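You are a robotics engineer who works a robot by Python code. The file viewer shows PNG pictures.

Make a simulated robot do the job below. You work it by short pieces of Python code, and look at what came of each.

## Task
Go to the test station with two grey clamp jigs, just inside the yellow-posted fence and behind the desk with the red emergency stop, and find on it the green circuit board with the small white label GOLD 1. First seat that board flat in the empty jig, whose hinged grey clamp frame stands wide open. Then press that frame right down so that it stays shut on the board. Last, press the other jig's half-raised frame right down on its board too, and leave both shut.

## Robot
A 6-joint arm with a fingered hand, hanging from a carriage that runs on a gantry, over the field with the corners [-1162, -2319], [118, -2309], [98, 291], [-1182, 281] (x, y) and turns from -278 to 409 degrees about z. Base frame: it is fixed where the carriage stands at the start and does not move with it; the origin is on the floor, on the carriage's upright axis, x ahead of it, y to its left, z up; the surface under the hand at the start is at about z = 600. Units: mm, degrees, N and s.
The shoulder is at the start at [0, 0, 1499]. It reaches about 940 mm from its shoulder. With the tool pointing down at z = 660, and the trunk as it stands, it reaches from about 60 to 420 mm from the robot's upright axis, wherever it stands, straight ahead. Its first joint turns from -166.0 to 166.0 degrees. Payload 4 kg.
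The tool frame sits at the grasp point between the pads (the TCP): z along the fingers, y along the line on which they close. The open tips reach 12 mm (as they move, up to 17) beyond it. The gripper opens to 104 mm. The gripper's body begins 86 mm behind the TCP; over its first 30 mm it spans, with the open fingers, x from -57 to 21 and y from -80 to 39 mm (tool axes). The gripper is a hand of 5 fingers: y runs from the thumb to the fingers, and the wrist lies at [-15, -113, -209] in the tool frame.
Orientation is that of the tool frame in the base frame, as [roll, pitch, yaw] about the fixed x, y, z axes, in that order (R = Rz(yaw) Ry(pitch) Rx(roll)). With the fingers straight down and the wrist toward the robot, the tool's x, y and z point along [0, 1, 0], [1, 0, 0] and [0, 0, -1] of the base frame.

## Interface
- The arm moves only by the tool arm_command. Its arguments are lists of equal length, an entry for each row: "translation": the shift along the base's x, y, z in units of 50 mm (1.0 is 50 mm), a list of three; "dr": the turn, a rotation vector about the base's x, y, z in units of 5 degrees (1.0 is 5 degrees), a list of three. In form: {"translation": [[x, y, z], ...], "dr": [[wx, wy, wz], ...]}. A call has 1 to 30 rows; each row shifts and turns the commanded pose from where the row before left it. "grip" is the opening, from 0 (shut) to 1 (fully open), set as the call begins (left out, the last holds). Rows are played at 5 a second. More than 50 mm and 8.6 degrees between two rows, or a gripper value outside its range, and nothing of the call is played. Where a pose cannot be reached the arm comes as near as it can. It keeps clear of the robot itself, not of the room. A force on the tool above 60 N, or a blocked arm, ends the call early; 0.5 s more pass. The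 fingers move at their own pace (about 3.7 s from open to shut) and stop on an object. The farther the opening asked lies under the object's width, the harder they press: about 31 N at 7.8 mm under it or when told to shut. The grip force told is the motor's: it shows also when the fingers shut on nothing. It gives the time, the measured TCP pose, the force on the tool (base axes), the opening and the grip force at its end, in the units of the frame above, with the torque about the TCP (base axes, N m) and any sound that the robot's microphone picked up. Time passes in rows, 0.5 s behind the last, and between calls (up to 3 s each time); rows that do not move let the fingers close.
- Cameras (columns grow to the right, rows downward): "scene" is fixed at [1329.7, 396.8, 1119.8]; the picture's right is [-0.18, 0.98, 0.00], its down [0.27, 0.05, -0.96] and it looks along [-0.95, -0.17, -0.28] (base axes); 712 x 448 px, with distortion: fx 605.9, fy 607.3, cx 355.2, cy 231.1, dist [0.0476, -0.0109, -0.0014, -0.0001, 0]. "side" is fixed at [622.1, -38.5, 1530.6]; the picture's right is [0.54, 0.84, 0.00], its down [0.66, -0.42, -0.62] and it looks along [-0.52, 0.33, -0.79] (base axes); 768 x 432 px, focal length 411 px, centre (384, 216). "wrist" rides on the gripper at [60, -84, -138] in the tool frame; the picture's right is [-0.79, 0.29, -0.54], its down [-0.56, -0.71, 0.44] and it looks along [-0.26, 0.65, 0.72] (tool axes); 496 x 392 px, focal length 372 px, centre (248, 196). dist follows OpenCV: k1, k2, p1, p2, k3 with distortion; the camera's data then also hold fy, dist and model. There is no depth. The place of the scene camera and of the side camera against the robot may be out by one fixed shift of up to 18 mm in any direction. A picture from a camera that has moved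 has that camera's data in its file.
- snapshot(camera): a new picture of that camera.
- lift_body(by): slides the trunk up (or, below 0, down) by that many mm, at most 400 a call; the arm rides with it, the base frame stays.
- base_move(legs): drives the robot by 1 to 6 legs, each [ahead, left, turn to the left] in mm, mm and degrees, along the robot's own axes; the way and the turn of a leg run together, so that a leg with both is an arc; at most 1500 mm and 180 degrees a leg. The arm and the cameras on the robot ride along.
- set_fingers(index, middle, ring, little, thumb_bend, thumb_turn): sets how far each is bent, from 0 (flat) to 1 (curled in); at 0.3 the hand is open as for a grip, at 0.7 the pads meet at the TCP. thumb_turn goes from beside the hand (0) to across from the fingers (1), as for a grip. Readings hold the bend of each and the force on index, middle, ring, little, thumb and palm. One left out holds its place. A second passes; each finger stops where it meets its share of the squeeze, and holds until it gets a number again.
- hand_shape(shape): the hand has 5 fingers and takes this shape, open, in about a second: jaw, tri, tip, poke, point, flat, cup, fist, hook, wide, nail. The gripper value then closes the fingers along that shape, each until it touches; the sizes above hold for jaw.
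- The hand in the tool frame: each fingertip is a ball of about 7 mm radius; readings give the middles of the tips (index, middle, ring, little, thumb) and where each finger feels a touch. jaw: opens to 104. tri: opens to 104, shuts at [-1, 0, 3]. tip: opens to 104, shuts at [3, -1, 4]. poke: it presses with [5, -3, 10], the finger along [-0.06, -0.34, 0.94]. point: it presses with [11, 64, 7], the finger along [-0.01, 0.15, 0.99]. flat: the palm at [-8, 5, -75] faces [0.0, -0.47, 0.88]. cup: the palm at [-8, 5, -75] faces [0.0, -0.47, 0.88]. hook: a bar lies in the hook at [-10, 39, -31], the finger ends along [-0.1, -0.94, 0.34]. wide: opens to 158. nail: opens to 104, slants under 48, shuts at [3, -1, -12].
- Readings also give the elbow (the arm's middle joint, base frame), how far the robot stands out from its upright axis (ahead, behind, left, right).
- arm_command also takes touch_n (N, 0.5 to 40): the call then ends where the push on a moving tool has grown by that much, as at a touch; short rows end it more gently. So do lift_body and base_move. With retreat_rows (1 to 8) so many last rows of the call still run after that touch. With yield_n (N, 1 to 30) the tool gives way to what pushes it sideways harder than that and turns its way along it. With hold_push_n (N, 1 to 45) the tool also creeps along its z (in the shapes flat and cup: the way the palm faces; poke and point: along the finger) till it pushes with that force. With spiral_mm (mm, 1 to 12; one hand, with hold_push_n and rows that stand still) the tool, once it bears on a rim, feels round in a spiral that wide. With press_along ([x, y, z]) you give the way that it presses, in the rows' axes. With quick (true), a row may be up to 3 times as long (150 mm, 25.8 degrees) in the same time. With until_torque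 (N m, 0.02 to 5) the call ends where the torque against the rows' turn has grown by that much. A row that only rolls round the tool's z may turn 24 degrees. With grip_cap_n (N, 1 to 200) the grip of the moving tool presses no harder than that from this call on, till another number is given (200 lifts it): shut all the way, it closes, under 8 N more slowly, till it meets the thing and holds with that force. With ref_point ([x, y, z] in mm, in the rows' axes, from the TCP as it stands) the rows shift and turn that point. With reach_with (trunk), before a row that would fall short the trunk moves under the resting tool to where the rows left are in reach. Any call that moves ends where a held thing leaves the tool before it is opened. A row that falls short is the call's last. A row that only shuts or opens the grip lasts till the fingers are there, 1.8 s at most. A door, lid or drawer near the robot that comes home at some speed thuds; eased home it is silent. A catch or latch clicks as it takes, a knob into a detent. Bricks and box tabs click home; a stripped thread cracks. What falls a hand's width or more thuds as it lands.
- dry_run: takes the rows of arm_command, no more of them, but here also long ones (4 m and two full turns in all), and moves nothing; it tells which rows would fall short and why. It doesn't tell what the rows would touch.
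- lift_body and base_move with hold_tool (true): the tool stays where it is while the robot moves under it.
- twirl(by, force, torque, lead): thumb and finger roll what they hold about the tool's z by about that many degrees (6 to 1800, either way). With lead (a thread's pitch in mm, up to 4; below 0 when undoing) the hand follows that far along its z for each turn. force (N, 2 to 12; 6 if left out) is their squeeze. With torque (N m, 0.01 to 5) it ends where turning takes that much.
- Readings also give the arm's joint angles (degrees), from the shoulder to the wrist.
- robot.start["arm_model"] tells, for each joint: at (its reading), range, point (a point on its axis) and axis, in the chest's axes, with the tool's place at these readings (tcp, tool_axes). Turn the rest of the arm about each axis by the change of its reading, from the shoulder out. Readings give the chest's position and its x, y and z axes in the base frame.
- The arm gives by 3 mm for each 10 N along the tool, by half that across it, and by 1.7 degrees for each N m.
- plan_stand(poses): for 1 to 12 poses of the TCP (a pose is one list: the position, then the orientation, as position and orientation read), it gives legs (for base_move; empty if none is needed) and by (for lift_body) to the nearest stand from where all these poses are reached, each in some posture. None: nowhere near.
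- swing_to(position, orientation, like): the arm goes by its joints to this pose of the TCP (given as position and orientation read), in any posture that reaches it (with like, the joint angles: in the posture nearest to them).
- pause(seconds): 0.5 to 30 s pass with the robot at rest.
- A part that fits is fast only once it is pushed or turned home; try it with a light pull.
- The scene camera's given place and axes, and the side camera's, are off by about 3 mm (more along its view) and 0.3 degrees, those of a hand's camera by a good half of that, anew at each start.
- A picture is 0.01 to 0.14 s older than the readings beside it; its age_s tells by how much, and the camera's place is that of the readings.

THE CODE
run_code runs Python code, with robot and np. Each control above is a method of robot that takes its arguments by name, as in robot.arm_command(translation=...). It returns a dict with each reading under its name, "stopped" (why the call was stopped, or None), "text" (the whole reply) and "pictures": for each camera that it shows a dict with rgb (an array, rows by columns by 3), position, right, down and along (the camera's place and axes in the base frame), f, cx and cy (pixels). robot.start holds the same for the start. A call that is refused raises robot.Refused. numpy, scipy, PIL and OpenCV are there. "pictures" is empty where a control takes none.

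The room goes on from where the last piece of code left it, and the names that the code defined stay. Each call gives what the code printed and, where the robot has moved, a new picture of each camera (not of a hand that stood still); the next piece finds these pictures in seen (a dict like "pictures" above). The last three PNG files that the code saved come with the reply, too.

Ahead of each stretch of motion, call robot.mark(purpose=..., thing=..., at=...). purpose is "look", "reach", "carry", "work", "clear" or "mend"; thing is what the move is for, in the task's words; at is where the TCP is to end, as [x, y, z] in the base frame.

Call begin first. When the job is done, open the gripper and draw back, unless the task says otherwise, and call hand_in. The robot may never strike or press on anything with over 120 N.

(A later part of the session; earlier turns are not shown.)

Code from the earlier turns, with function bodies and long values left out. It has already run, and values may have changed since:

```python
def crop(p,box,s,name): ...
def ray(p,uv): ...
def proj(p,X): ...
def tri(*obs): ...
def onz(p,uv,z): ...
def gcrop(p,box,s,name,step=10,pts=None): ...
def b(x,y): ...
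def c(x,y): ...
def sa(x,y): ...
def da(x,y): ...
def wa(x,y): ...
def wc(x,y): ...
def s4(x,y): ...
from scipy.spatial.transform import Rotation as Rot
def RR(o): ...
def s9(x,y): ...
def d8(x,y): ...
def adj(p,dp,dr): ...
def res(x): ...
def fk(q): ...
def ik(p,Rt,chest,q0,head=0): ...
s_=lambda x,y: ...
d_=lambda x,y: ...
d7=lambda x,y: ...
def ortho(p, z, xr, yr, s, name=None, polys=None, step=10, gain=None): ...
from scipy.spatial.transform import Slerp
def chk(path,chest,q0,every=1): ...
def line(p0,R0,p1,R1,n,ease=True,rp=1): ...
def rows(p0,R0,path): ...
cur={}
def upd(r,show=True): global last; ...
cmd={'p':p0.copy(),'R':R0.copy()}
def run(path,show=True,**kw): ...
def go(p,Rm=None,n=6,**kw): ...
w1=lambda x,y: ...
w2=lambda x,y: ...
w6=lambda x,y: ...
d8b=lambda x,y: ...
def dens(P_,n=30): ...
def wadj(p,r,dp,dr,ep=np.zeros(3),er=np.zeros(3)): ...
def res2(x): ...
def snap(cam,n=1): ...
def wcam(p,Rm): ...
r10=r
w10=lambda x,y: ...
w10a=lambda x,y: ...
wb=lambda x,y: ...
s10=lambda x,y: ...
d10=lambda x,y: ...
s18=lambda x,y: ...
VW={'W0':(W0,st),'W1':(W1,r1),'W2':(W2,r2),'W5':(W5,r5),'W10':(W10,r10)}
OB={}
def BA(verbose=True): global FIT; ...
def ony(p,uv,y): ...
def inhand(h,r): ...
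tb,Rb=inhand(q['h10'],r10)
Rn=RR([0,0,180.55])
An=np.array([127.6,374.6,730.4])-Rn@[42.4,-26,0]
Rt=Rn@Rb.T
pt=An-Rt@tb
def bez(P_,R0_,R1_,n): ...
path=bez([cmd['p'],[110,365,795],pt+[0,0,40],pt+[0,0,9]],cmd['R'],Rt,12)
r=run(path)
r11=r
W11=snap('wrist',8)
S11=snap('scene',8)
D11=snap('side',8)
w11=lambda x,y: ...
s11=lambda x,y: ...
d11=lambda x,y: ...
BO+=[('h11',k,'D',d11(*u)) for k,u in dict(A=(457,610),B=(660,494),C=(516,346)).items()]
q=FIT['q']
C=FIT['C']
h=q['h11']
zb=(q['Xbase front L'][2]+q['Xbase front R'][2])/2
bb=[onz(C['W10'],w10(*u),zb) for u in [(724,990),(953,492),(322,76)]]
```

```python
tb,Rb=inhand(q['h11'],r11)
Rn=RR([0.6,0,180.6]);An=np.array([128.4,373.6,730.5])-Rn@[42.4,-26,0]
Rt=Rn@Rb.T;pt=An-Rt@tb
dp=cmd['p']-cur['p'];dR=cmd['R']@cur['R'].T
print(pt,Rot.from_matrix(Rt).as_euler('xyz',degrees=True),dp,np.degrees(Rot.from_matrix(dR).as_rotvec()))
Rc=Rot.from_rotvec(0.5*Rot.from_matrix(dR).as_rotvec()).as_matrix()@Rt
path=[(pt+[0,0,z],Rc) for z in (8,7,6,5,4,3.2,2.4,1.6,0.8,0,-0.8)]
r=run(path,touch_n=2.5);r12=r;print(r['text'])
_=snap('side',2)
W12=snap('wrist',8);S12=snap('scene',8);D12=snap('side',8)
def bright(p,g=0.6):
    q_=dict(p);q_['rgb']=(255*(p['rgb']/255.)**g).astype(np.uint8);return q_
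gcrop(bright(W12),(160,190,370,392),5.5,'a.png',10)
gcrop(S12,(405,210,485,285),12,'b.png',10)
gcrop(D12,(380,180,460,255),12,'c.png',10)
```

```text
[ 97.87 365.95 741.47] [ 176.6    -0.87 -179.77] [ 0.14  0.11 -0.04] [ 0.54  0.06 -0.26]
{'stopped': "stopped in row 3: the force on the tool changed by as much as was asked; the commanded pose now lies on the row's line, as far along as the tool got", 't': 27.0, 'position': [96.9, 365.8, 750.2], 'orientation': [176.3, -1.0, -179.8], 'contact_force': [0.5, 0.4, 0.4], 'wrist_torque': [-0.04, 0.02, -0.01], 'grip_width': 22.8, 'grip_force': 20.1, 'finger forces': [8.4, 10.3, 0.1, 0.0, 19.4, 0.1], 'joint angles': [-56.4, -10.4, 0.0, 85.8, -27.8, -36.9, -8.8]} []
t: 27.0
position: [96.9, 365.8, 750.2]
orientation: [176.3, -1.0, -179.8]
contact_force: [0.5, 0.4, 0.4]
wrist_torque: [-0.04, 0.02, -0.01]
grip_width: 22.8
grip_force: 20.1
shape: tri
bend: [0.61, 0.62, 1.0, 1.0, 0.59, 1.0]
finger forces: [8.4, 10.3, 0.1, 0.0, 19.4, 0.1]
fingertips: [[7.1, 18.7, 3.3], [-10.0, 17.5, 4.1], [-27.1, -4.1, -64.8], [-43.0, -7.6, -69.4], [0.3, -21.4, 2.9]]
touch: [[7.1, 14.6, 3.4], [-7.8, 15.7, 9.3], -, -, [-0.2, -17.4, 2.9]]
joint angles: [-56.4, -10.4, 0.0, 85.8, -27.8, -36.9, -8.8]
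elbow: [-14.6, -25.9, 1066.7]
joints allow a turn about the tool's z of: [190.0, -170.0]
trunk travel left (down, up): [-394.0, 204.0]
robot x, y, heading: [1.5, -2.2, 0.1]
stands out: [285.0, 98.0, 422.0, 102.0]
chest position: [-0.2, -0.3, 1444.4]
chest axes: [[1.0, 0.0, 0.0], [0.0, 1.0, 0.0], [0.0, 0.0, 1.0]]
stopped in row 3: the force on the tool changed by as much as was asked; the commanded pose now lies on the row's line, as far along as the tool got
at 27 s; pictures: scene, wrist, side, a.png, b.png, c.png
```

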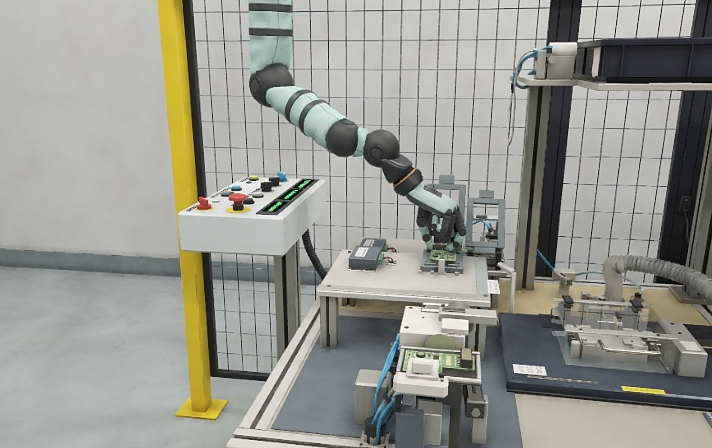

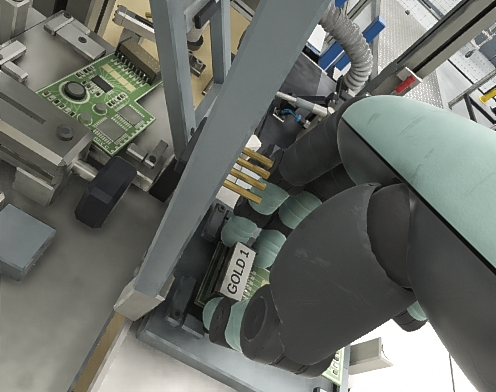

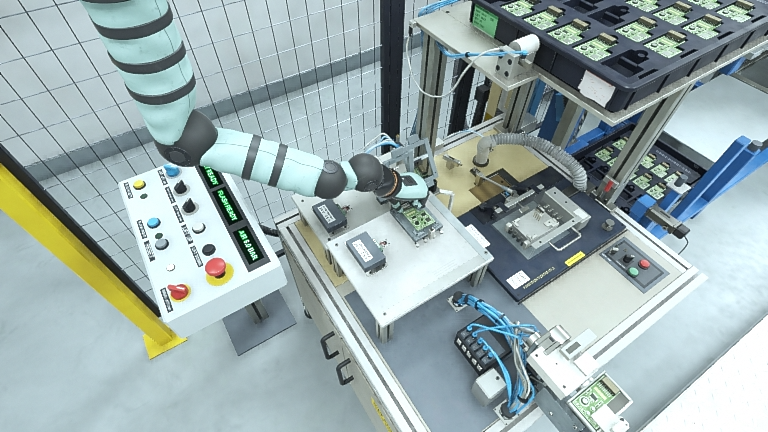

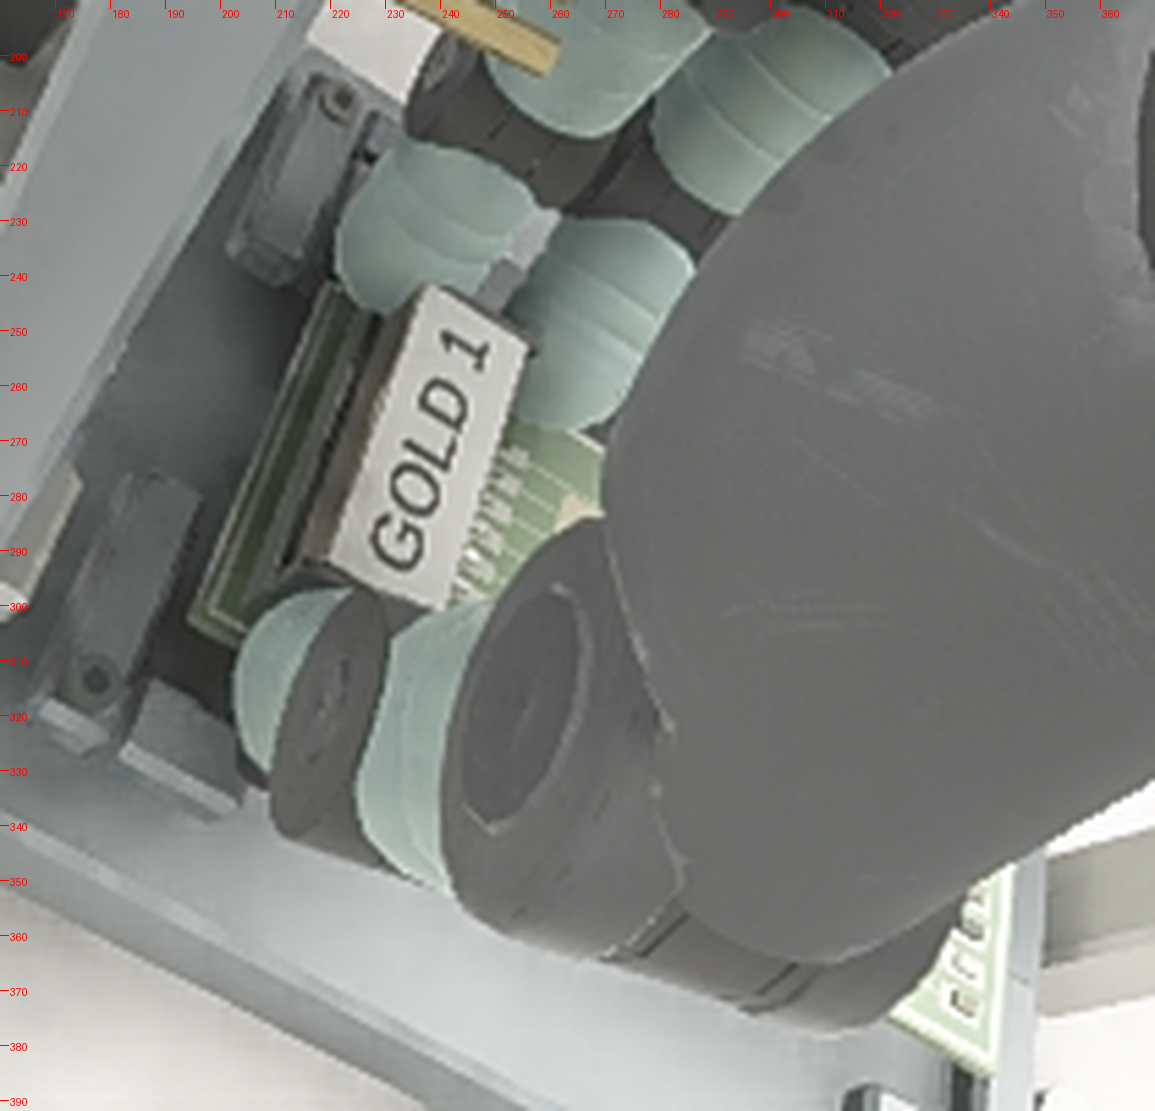

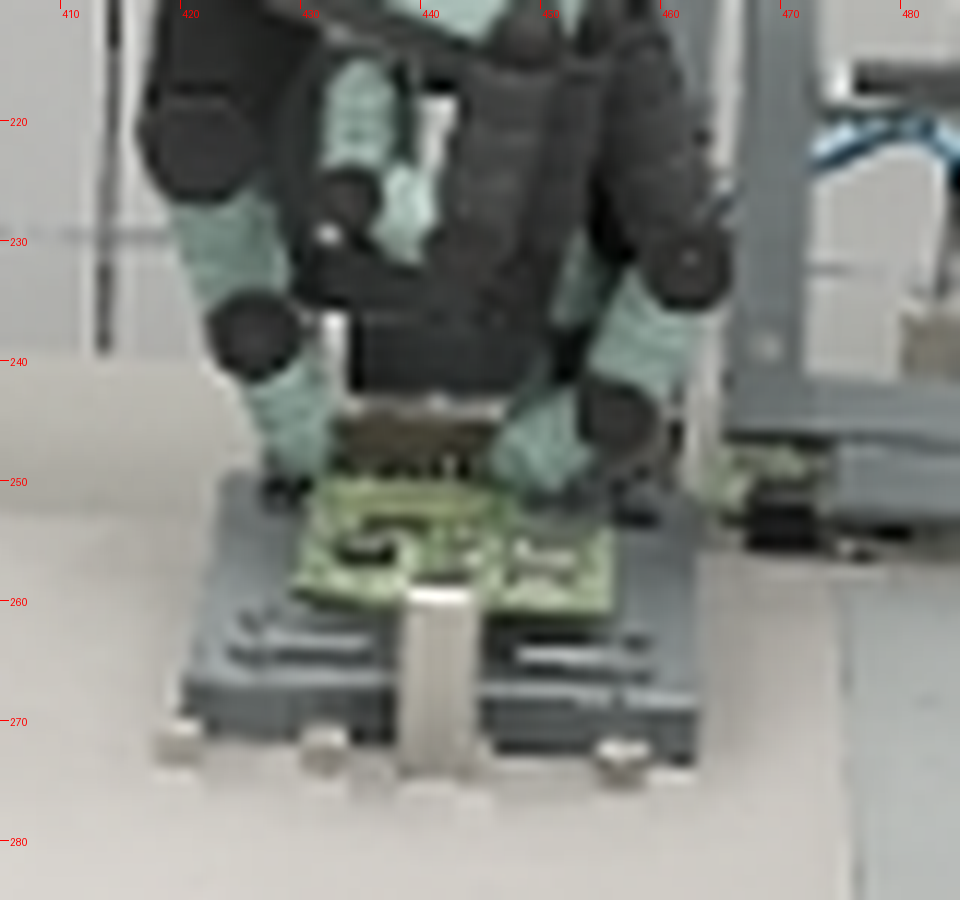

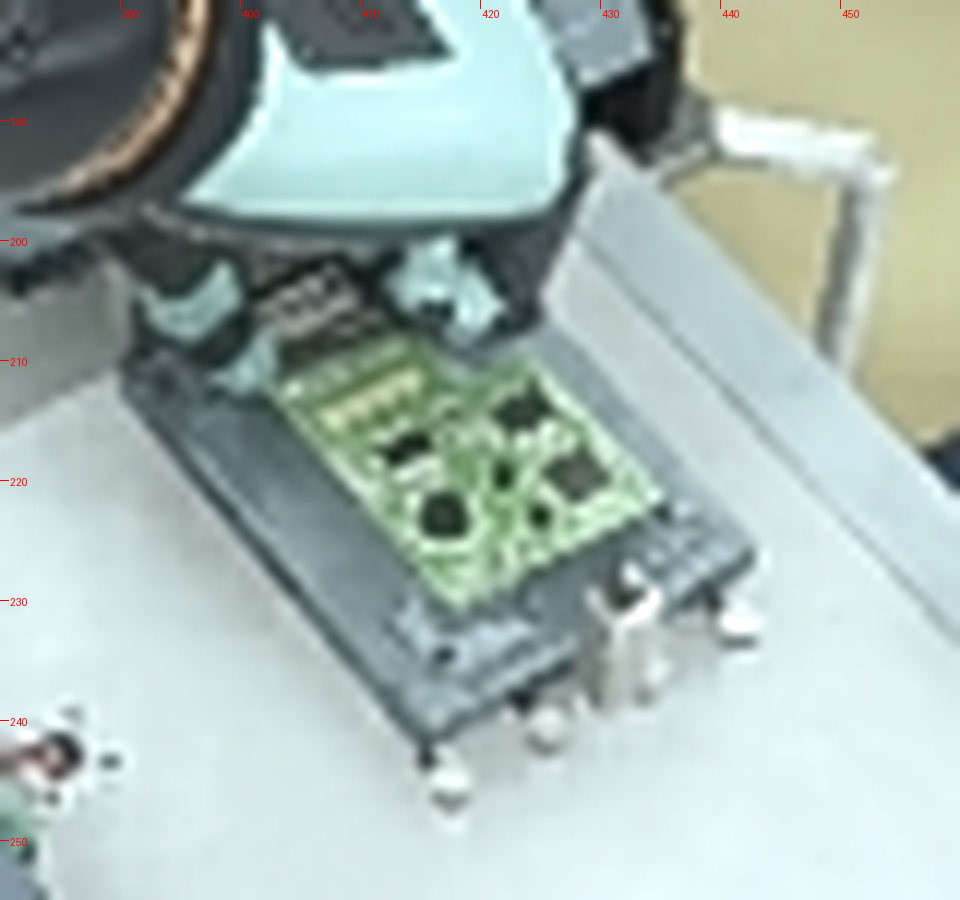

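```python
cmd['p']=np.array([pt[0],pt[1],749.5]);cmd['R']=Rc
path=[(cmd['p']+[0,0,-z],Rc) for z in (1.3,2.6,3.8,5,6,7,8,9)]
r=run(path,touch_n=4);r13=r;print(r['text'])
_=snap('side',2)
W13=snap('wrist',8);S13=snap('scene',8);D13=snap('side',8)
gcrop(bright(W13),(160,190,370,392),5.5,'a.png',10)
gcrop(S13,(405,210,485,285),12,'b.png',10)
gcrop(D13,(380,180,460,255),12,'c.png',10)
```

```text
{'stopped': "stopped in row 3: the force on the tool changed by as much as was asked; the commanded pose now lies on the row's line, as far along as the tool got", 't': 28.1, 'position': [97.0, 366.0, 750.2], 'orientation': [176.4, -1.1, -179.8], 'contact_force': [1.0, 0.5, 0.7], 'wrist_torque': [-0.04, -0.01, 0.04], 'grip_width': 22.8, 'grip_force': 19.9, 'finger forces': [8.5, 10.2, 0.0, 0.1, 19.8, 0.0], 'joint angles': [-56.4, -10.3, 0.0, 85.7, -27.8, -37.0, -8.8]} []
t: 28.1
position: [97.0, 366.0, 750.2]
orientation: [176.4, -1.1, -179.8]
contact_force: [1.0, 0.5, 0.7]
wrist_torque: [-0.04, -0.01, 0.04]
grip_width: 22.8
grip_force: 19.9
shape: tri
bend: [0.61, 0.62, 1.0, 1.0, 0.59, 1.0]
finger forces: [8.5, 10.2, 0.0, 0.1, 19.8, 0.0]
fingertips: [[7.1, 18.7, 3.3], [-10.0, 17.5, 4.1], [-27.1, -4.1, -64.8], [-43.0, -7.6, -69.4], [0.3, -21.4, 2.9]]
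touch: [[7.0, 14.4, 3.7], [-7.4, 15.8, 8.7], -, -, [0.3, -17.2, 2.5]]
joint angles: [-56.4, -10.3, 0.0, 85.7, -27.8, -37.0, -8.8]
elbow: [-16.0, -24.6, 1067.4]
joints allow a turn about the tool's z of: [190.0, -170.0]
trunk travel left (down, up): [-394.0, 204.0]
robot x, y, heading: [1.5, -2.2, 0.1]
stands out: [285.0, 98.0, 422.0, 102.0]
chest position: [-0.2, -0.3, 1444.4]
chest axes: [[1.0, 0.0, 0.0], [0.0, 1.0, 0.0], [0.0, 0.0, 1.0]]
stopped in row 3: the force on the tool changed by as much as was asked; the commanded pose now lies on the row's line, as far along as the tool got
at 28 s; pictures: scene, wrist, side, a.png, b.png, c.png
```

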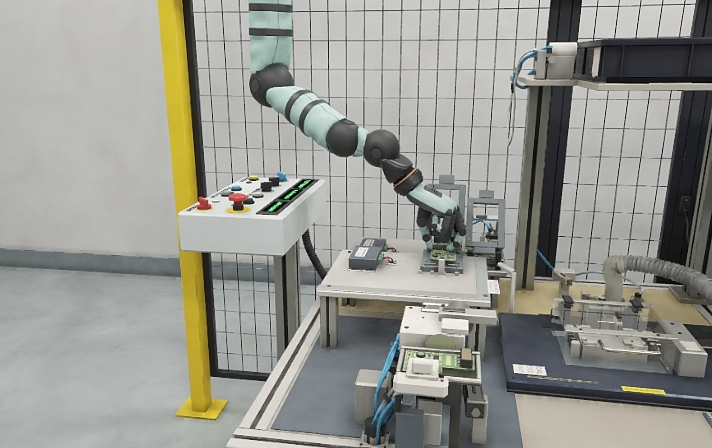

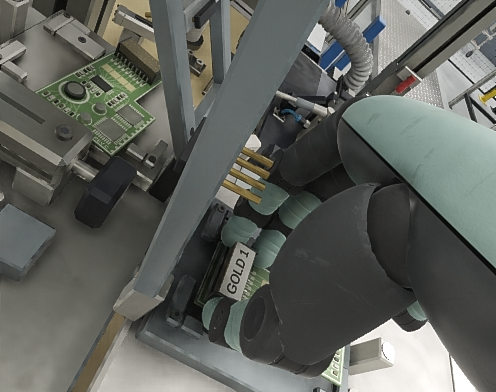

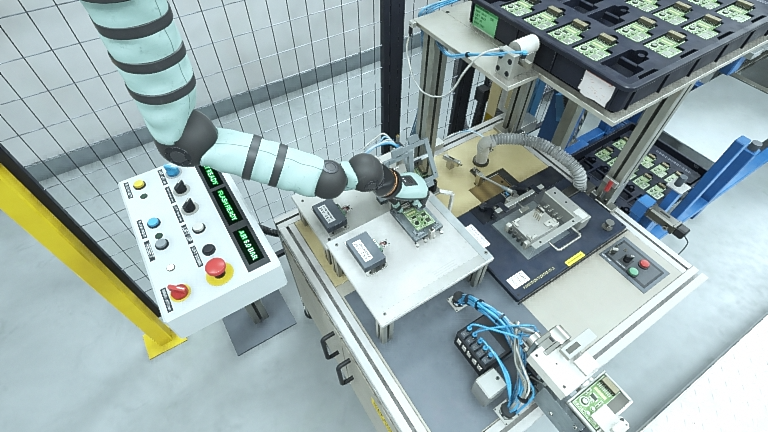

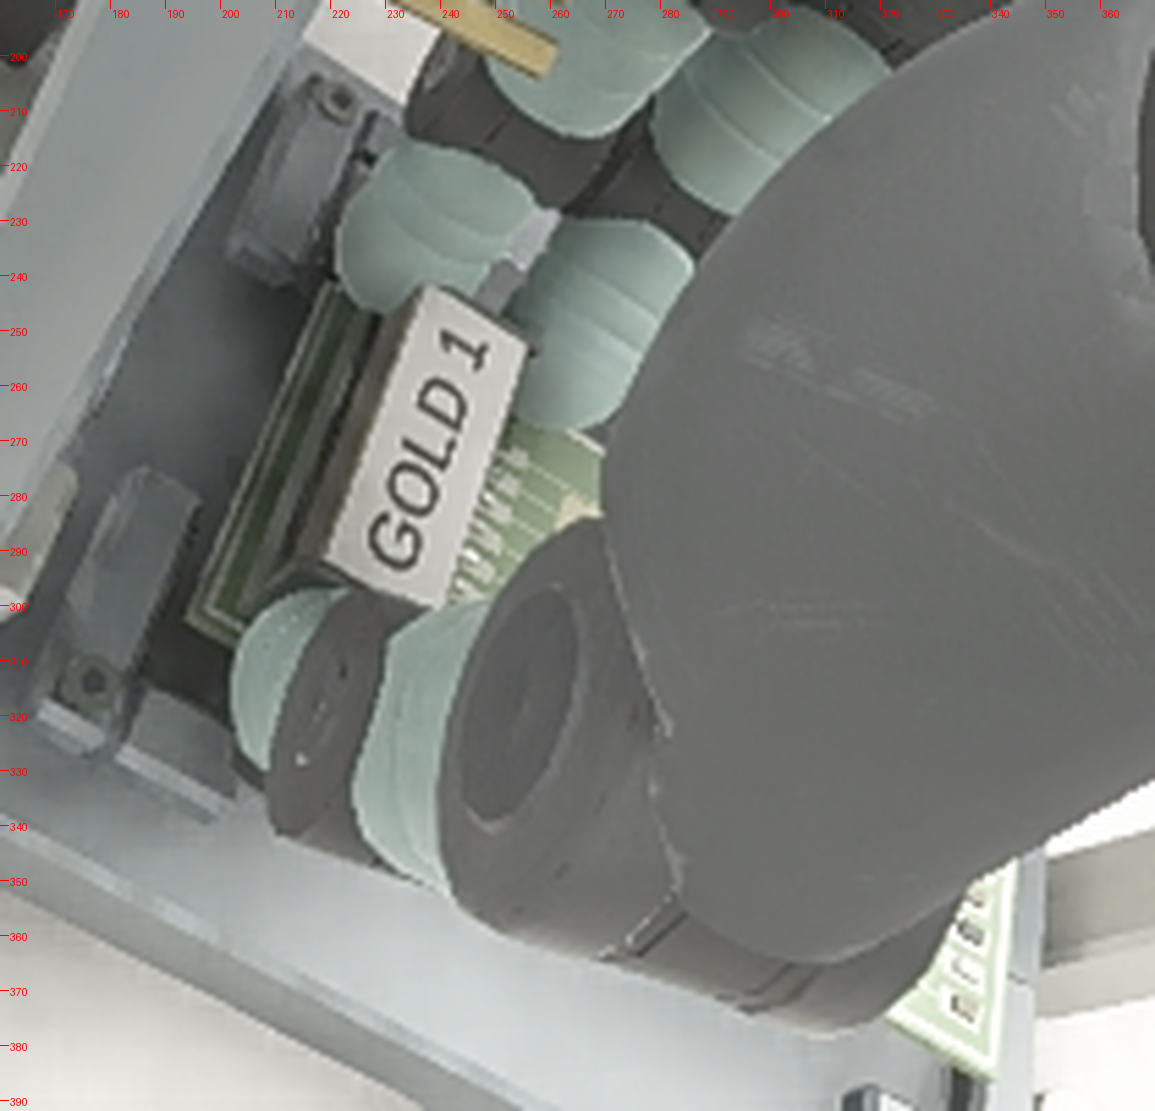

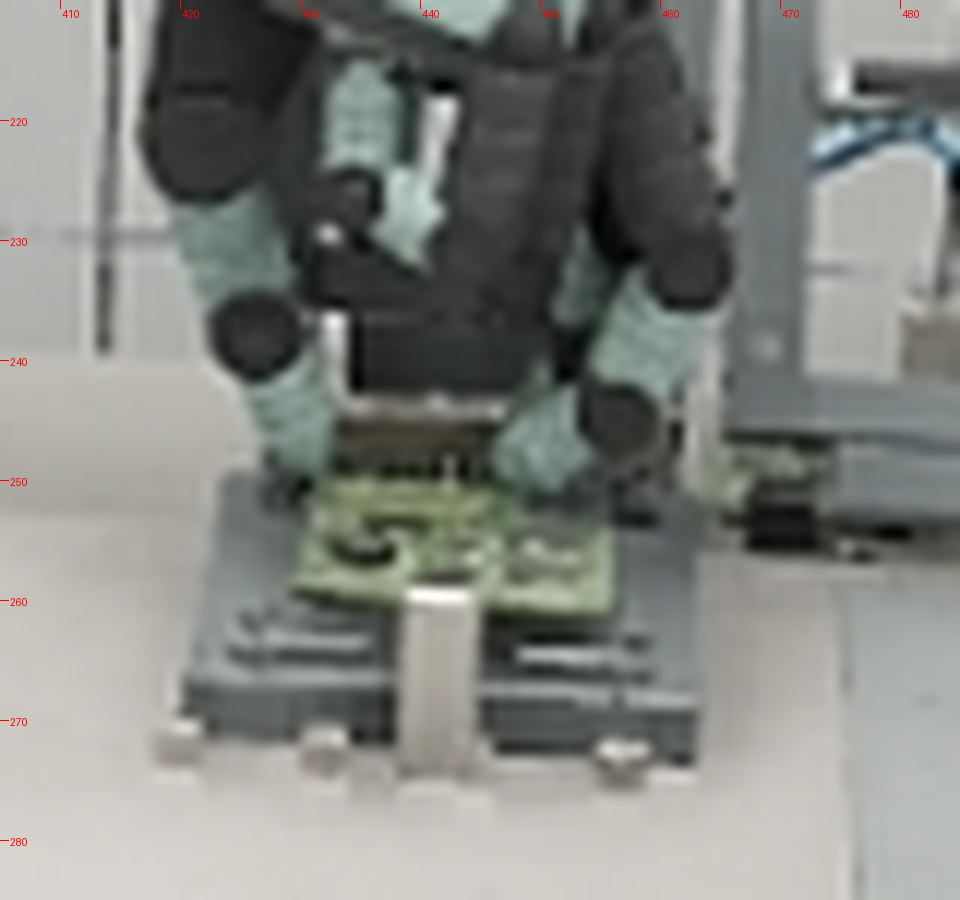

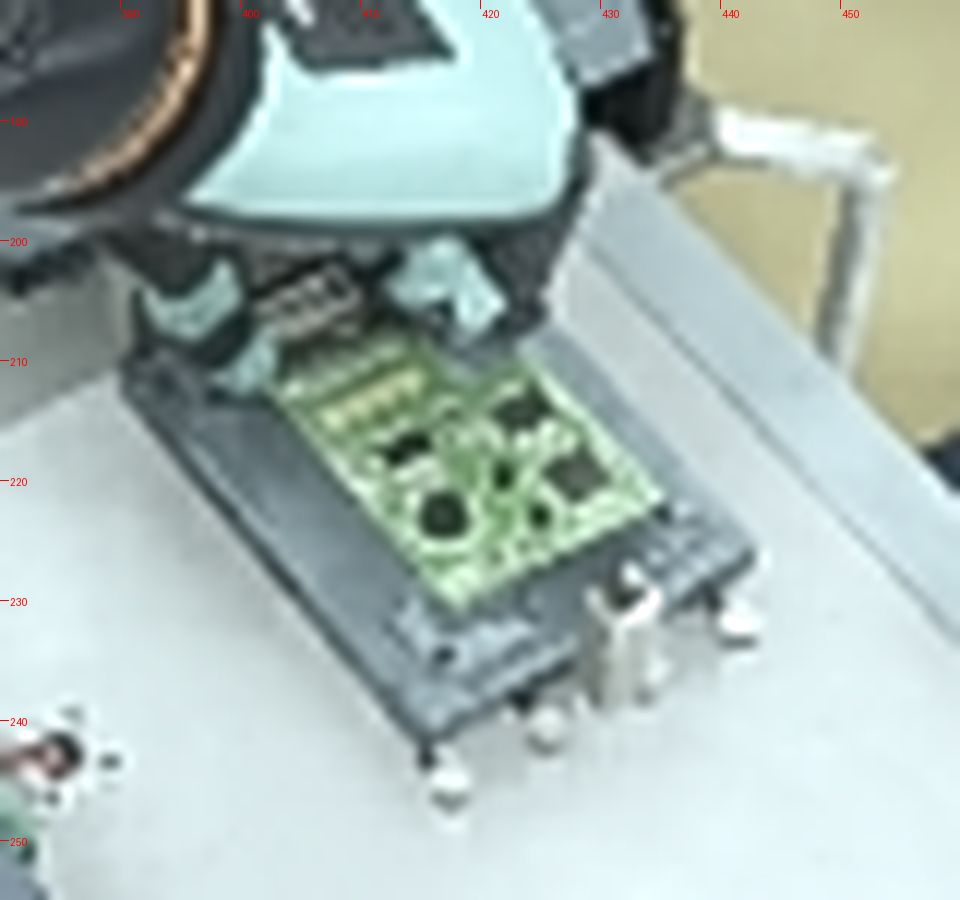

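```python
cmd['p']=np.array([pt[0],pt[1],750.0]);cmd['R']=Rc
path=[(cmd['p']+[0,0,-z],Rc) for z in (1,1.7,1.7,1.7,1.7)]
r=run(path);r14=r;print(r['text'])
W14=snap('wrist',8);S14=snap('scene',12)
gcrop(bright(W14),(160,190,370,392),5.5,'a.png',10)
gcrop(S14,(360,130,490,285),7.5,'b.png',10)
```

```text
{'stopped': None, 't': 29.2, 'position': [97.1, 366.1, 750.0], 'orientation': [176.6, -1.0, -179.9], 'contact_force': [-0.2, -1.6, 5.3], 'wrist_torque': [-0.15, 0.04, 0.01], 'grip_width': 22.9, 'grip_force': 20.3, 'finger forces': [8.3, 10.1, 0.1, 0.1, 24.6, 0.0], 'joint angles': [-56.5, -10.2, 0.0, 85.7, -27.7, -37.1, -8.8]} []
t: 29.2
position: [97.1, 366.1, 750.0]
orientation: [176.6, -1.0, -179.9]
contact_force: [-0.2, -1.6, 5.3]
mean force: [-0.79, -1.56, 5.81]
wrist_torque: [-0.15, 0.04, 0.01]
grip_width: 22.9
grip_force: 20.3
shape: tri
bend: [0.61, 0.62, 1.0, 1.0, 0.59, 1.0]
finger forces: [8.3, 10.1, 0.1, 0.1, 24.6, 0.0]
fingertips: [[7.1, 18.7, 3.3], [-10.0, 17.5, 4.1], [-27.1, -4.1, -64.8], [-43.0, -7.6, -69.4], [0.3, -21.4, 2.9]]
touch: [[6.9, 15.5, 4.0], [-7.4, 15.2, 9.3], -, -, [0.3, -18.2, 5.0]]
joint angles: [-56.5, -10.2, 0.0, 85.7, -27.7, -37.1, -8.8]
elbow: [-16.0, -24.6, 1067.4]
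joints allow a turn about the tool's z of: [190.0, -170.0]
trunk travel left (down, up): [-394.0, 204.0]
robot x, y, heading: [1.5, -2.2, 0.1]
stands out: [285.0, 98.0, 422.0, 102.0]
chest position: [-0.2, -0.3, 1444.5]
chest axes: [[1.0, 0.0, 0.0], [0.0, 1.0, 0.0], [0.0, 0.0, 1.0]]
at 29 s; pictures: scene, wrist, side, a.png, b.png
```

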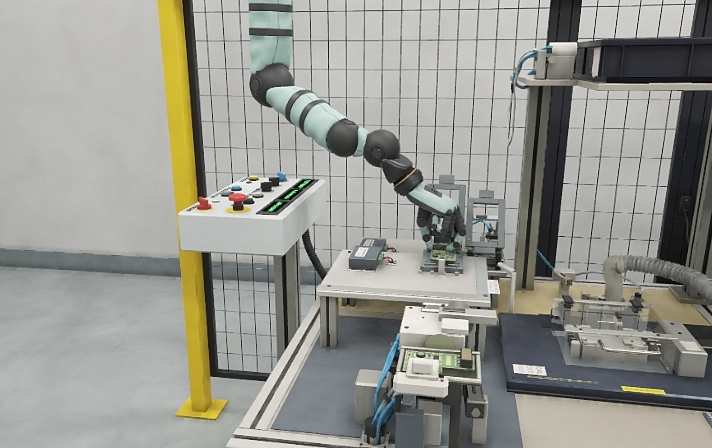

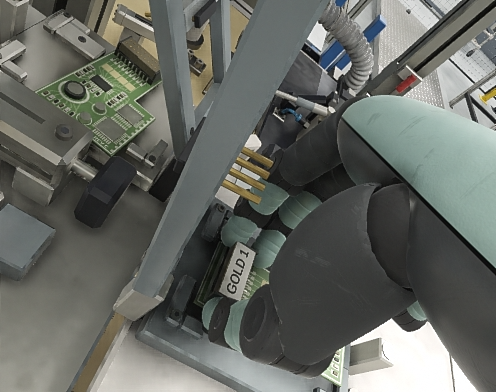

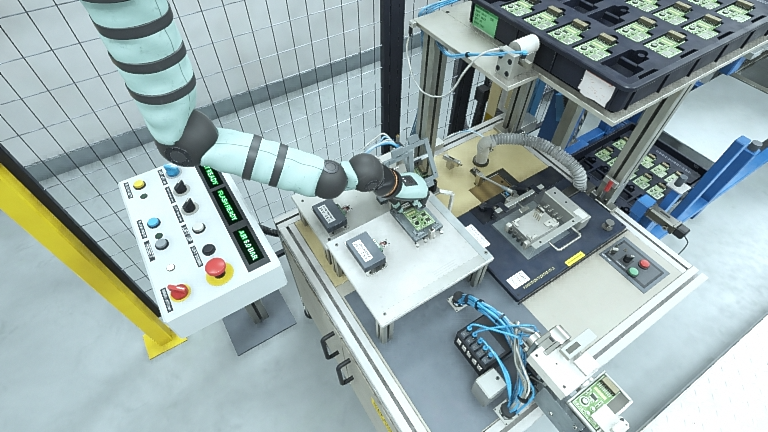

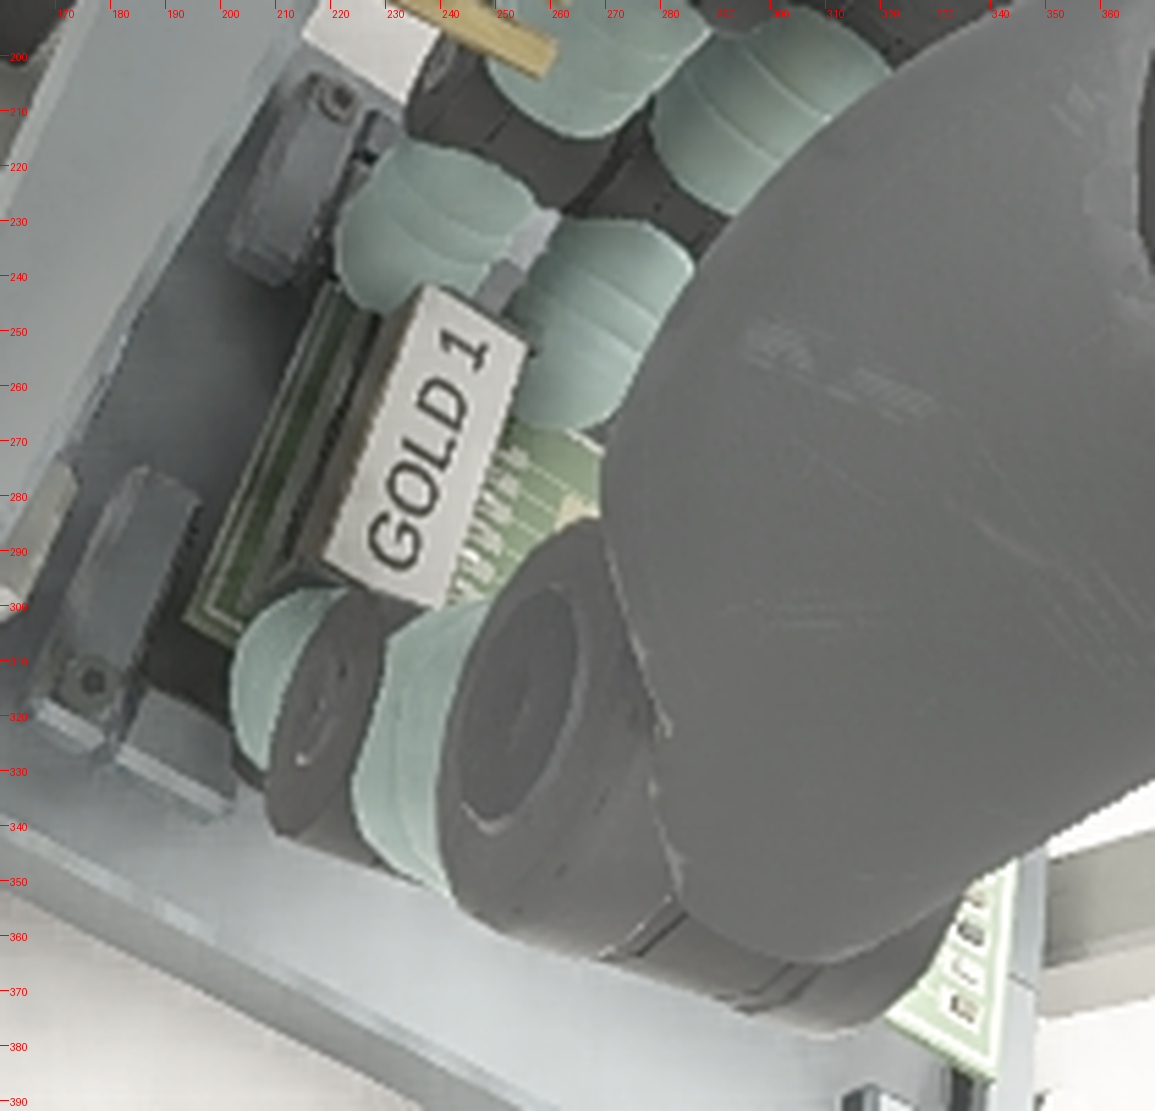

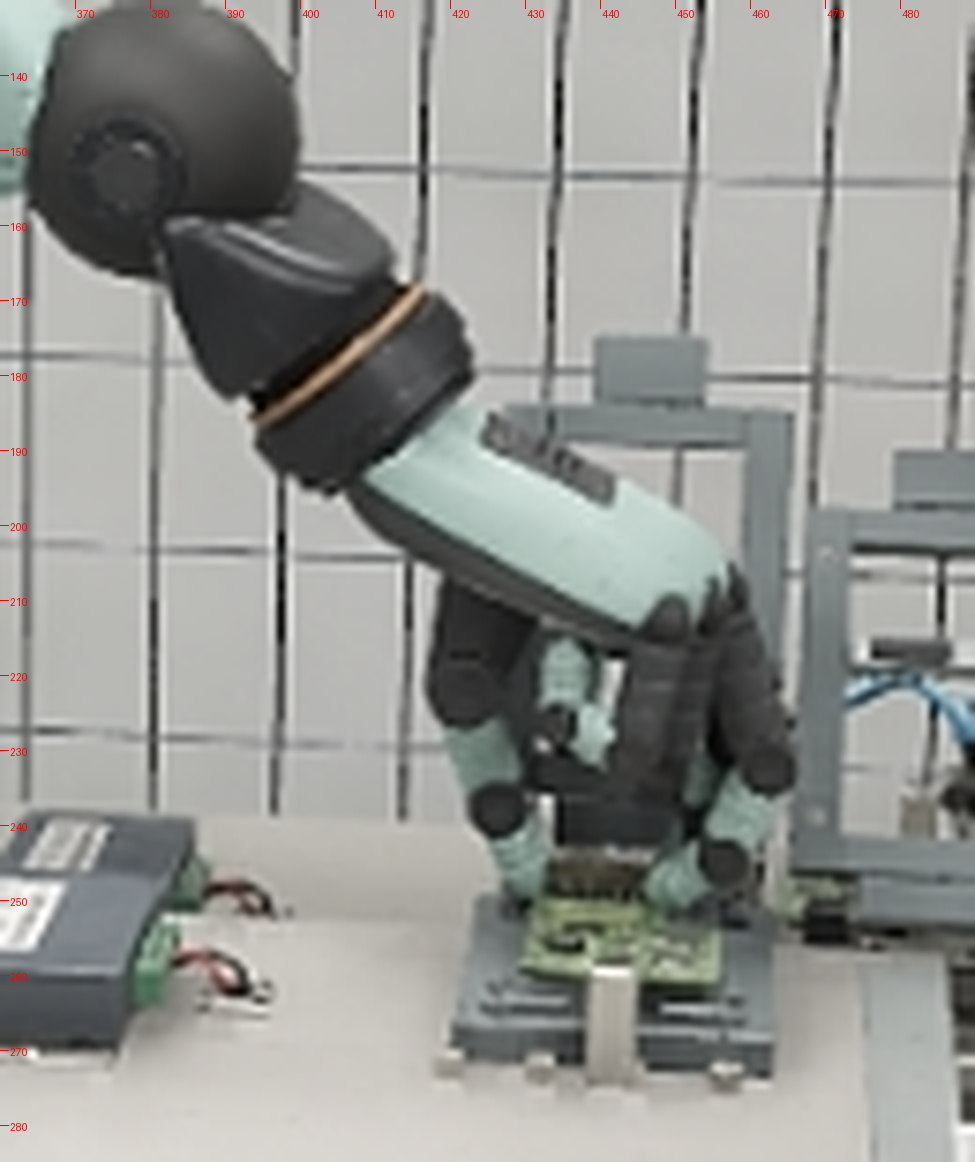

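```python
piv=np.array([97,344,736.]);pc=np.array([pt[0],pt[1],749.9]);path=[]
for t in (0.25,0.5,0.75,0.9,1,1,1):
    Q=Rot.from_rotvec(np.radians([-1.5*t,5*t,0])).as_matrix()
    path.append((piv+Q@(pc-piv)+[0.5*t,0,0],Q@Rc))
robot.mark(purpose='carry',thing='green circuit board GOLD 1',at=path[-1][0].tolist())
r=run(path);r15=r;print(r['text'])
W15=snap('wrist',8);S15=snap('scene',12);D15=snap('side',12)
gcrop(bright(W15),(160,190,370,392),5.5,'a.png',10)
gcrop(S15,(405,210,485,285),12,'b.png',10)
gcrop(D15,(380,180,460,255),12,'c.png',10)
```

```text
{'stopped': None, 't': 30.7, 'position': [99.3, 367.8, 748.3], 'orientation': [178.1, -5.8, -179.8], 'contact_force': [0.4, 1.2, 0.5], 'wrist_torque': [0.05, -0.03, 0.02], 'grip_width': 22.8, 'grip_force': 19.4, 'finger forces': [8.1, 11.6, 0.1, 0.1, 19.0, 0.1], 'joint angles': [-52.1, -7.6, 0.0, 83.0, -35.6, -39.5, -4.2]} []
t: 30.7
position: [99.3, 367.8, 748.3]
orientation: [178.1, -5.8, -179.8]
contact_force: [0.4, 1.2, 0.5]
mean force: [0.0, -0.08, 0.28]
wrist_torque: [0.05, -0.03, 0.02]
grip_width: 22.8
grip_force: 19.4
shape: tri
bend: [0.61, 0.62, 1.0, 1.0, 0.59, 1.0]
finger forces: [8.1, 11.6, 0.1, 0.1, 19.0, 0.1]
fingertips: [[7.1, 18.7, 3.3], [-10.0, 17.5, 4.1], [-27.1, -4.1, -64.8], [-43.0, -7.6, -69.4], [0.3, -21.4, 2.9]]
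touch: [[6.5, 14.7, 4.4], [-7.9, 15.6, 8.3], -, -, [0.0, -17.3, 2.4]]
joint angles: [-52.1, -7.6, 0.0, 83.0, -35.6, -39.5, -4.2]
elbow: [-9.2, -11.9, 1066.3]
joints allow a turn about the tool's z of: [180.0, -80.0]
trunk travel left (down, up): [-394.0, 204.0]
robot x, y, heading: [1.5, -2.2, 0.1]
stands out: [285.0, 99.0, 423.0, 99.0]
chest position: [-0.2, -0.3, 1444.4]
chest axes: [[1.0, 0.0, 0.0], [0.0, 1.0, 0.0], [0.0, 0.0, 1.0]]
at 31 s; pictures: scene, wrist, side, a.png, b.png, c.png
```

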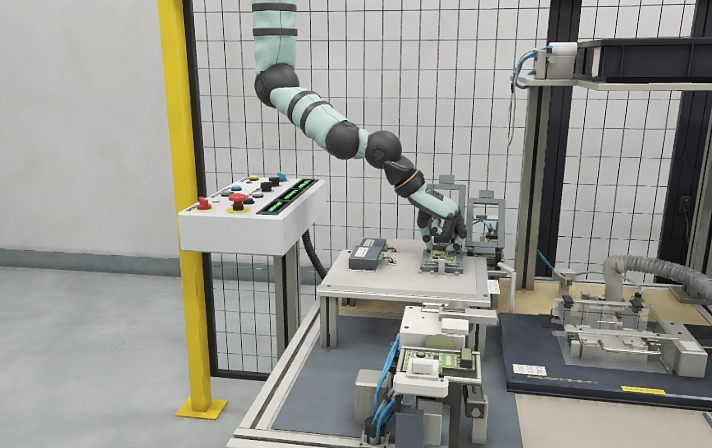

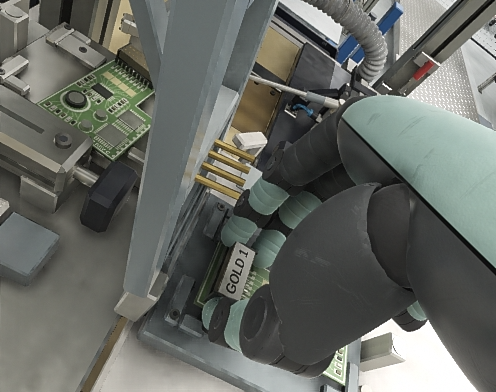

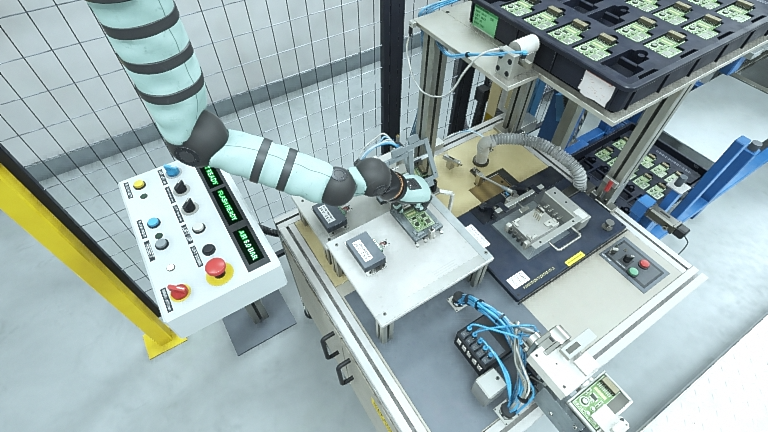

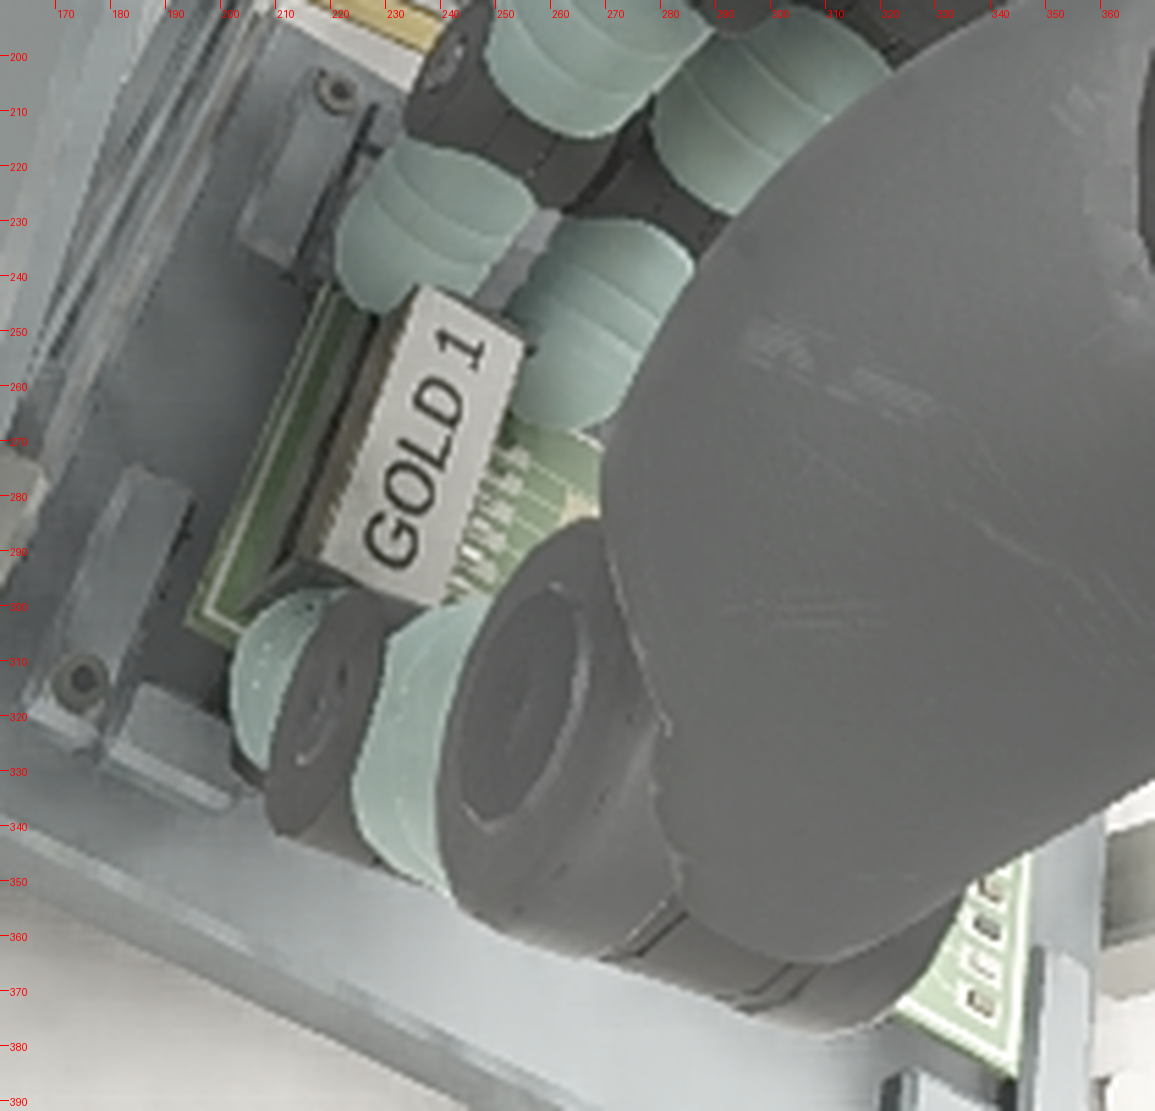

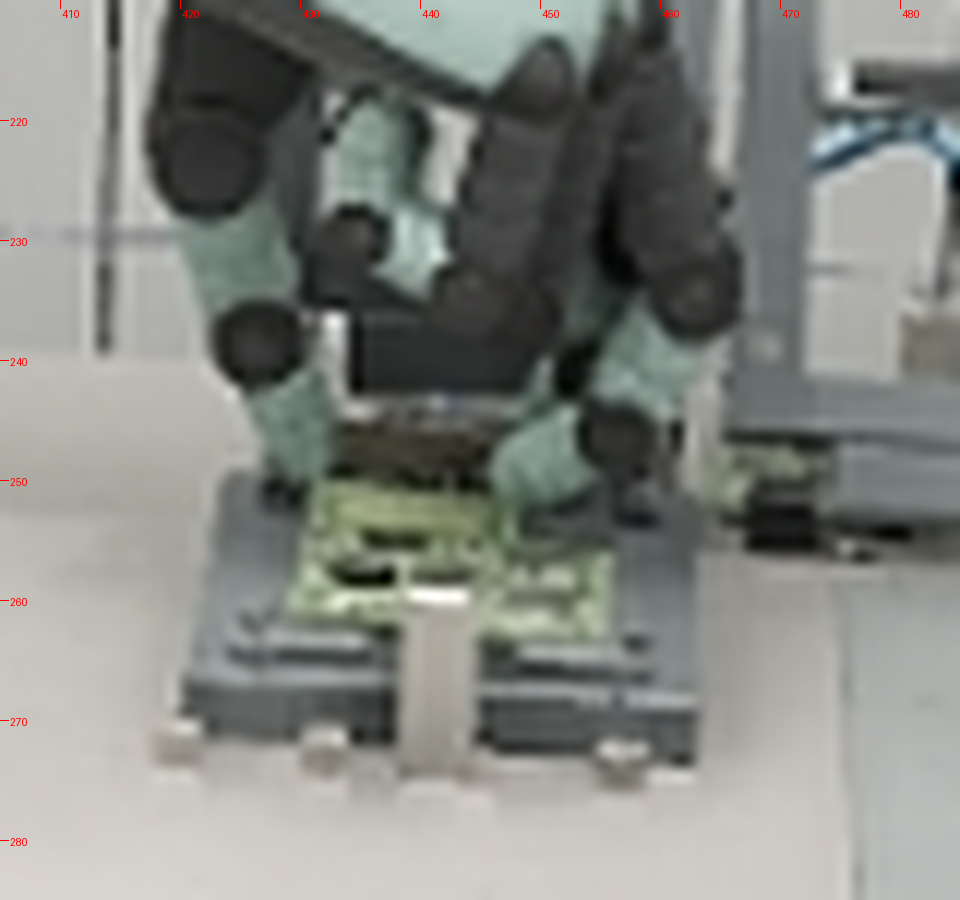

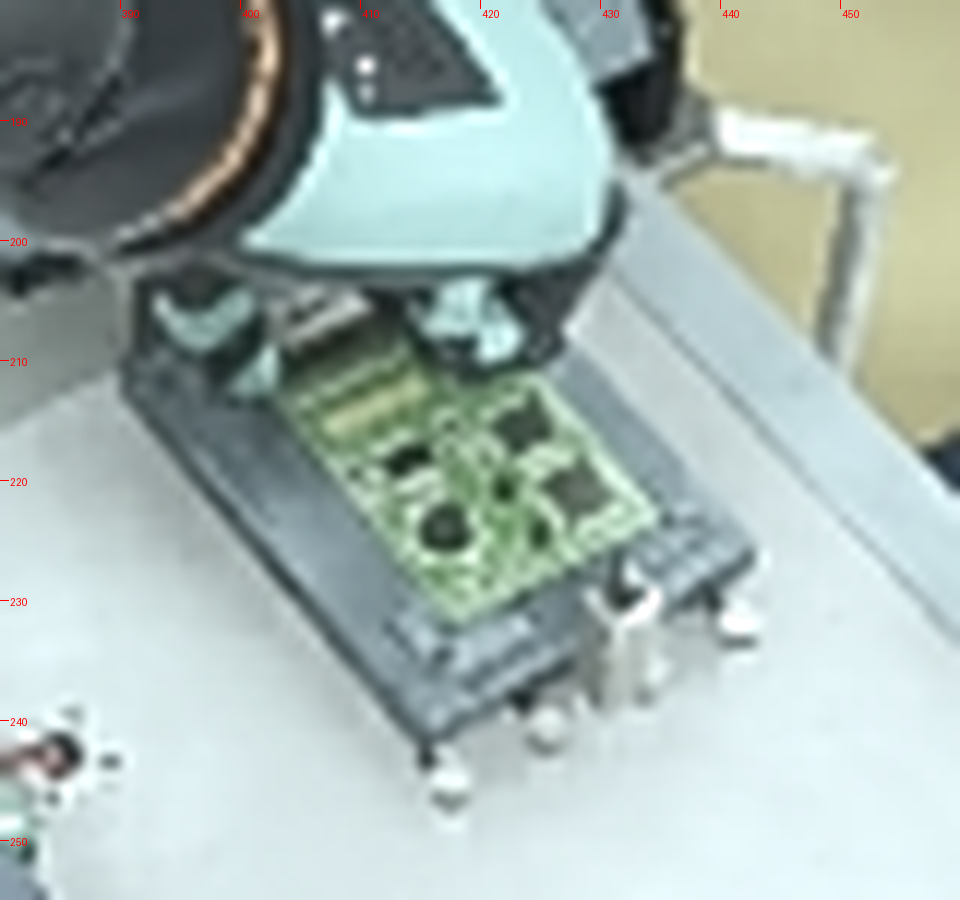

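```python
robot.mark(purpose='clear',thing='green circuit board GOLD 1',at=(cmd['p']+[0,0,1]).tolist())
r=run([(cmd['p']+[0,0,z],cmd['R']) for z in (0,0,0,0.5,1)],grip=0.42);r16=r;print(r['text'])
W16=snap('wrist',8);S16=snap('scene',12);D16=snap('side',12)
gcrop(bright(W16),(160,190,370,392),5.5,'a.png',10)
gcrop(S16,(405,210,485,285),12,'b.png',10)
gcrop(D16,(380,180,460,255),12,'c.png',10)
```

```text
{'stopped': None, 't': 33.0, 'position': [97.8, 367.1, 749.8], 'orientation': [178.1, -5.8, -179.8], 'contact_force': [0.0, 0.7, 0.7], 'wrist_torque': [0.01, -0.02, -0.02], 'grip_width': 45.3, 'grip_force': 0.0, 'finger forces': [0.0, 0.1, 0.1, 0.1, 0.0, 0.1], 'joint angles': [-52.1, -7.7, 0.0, 83.3, -35.7, -39.7, -4.0]} []
t: 33.0
position: [97.8, 367.1, 749.8]
orientation: [178.1, -5.8, -179.8]
contact_force: [0.0, 0.7, 0.7]
wrist_torque: [0.01, -0.02, -0.02]
grip_width: 45.3
grip_force: 0.0
shape: tri
bend: [0.53, 0.53, 0.95, 0.96, 0.52, 1.0]
finger forces: [0.0, 0.1, 0.1, 0.1, 0.0, 0.1]
fingertips: [[7.8, 28.9, 4.4], [-10.7, 29.4, 4.6], [-26.1, -6.8, -55.2], [-42.4, -10.3, -61.7], [0.2, -30.7, 3.2]]
joint angles: [-52.1, -7.7, 0.0, 83.3, -35.7, -39.7, -4.0]
elbow: [-9.2, -11.9, 1066.3]
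joints allow a turn about the tool's z of: [190.0, -80.0]
trunk travel left (down, up): [-394.0, 204.0]
robot x, y, heading: [1.5, -2.2, 0.1]
stands out: [285.0, 99.0, 431.0, 99.0]
chest position: [-0.2, -0.3, 1444.4]
chest axes: [[1.0, 0.0, 0.0], [0.0, 1.0, 0.0], [0.0, 0.0, 1.0]]
at 33 s; pictures: scene, wrist, side, a.png, b.png, c.png
```

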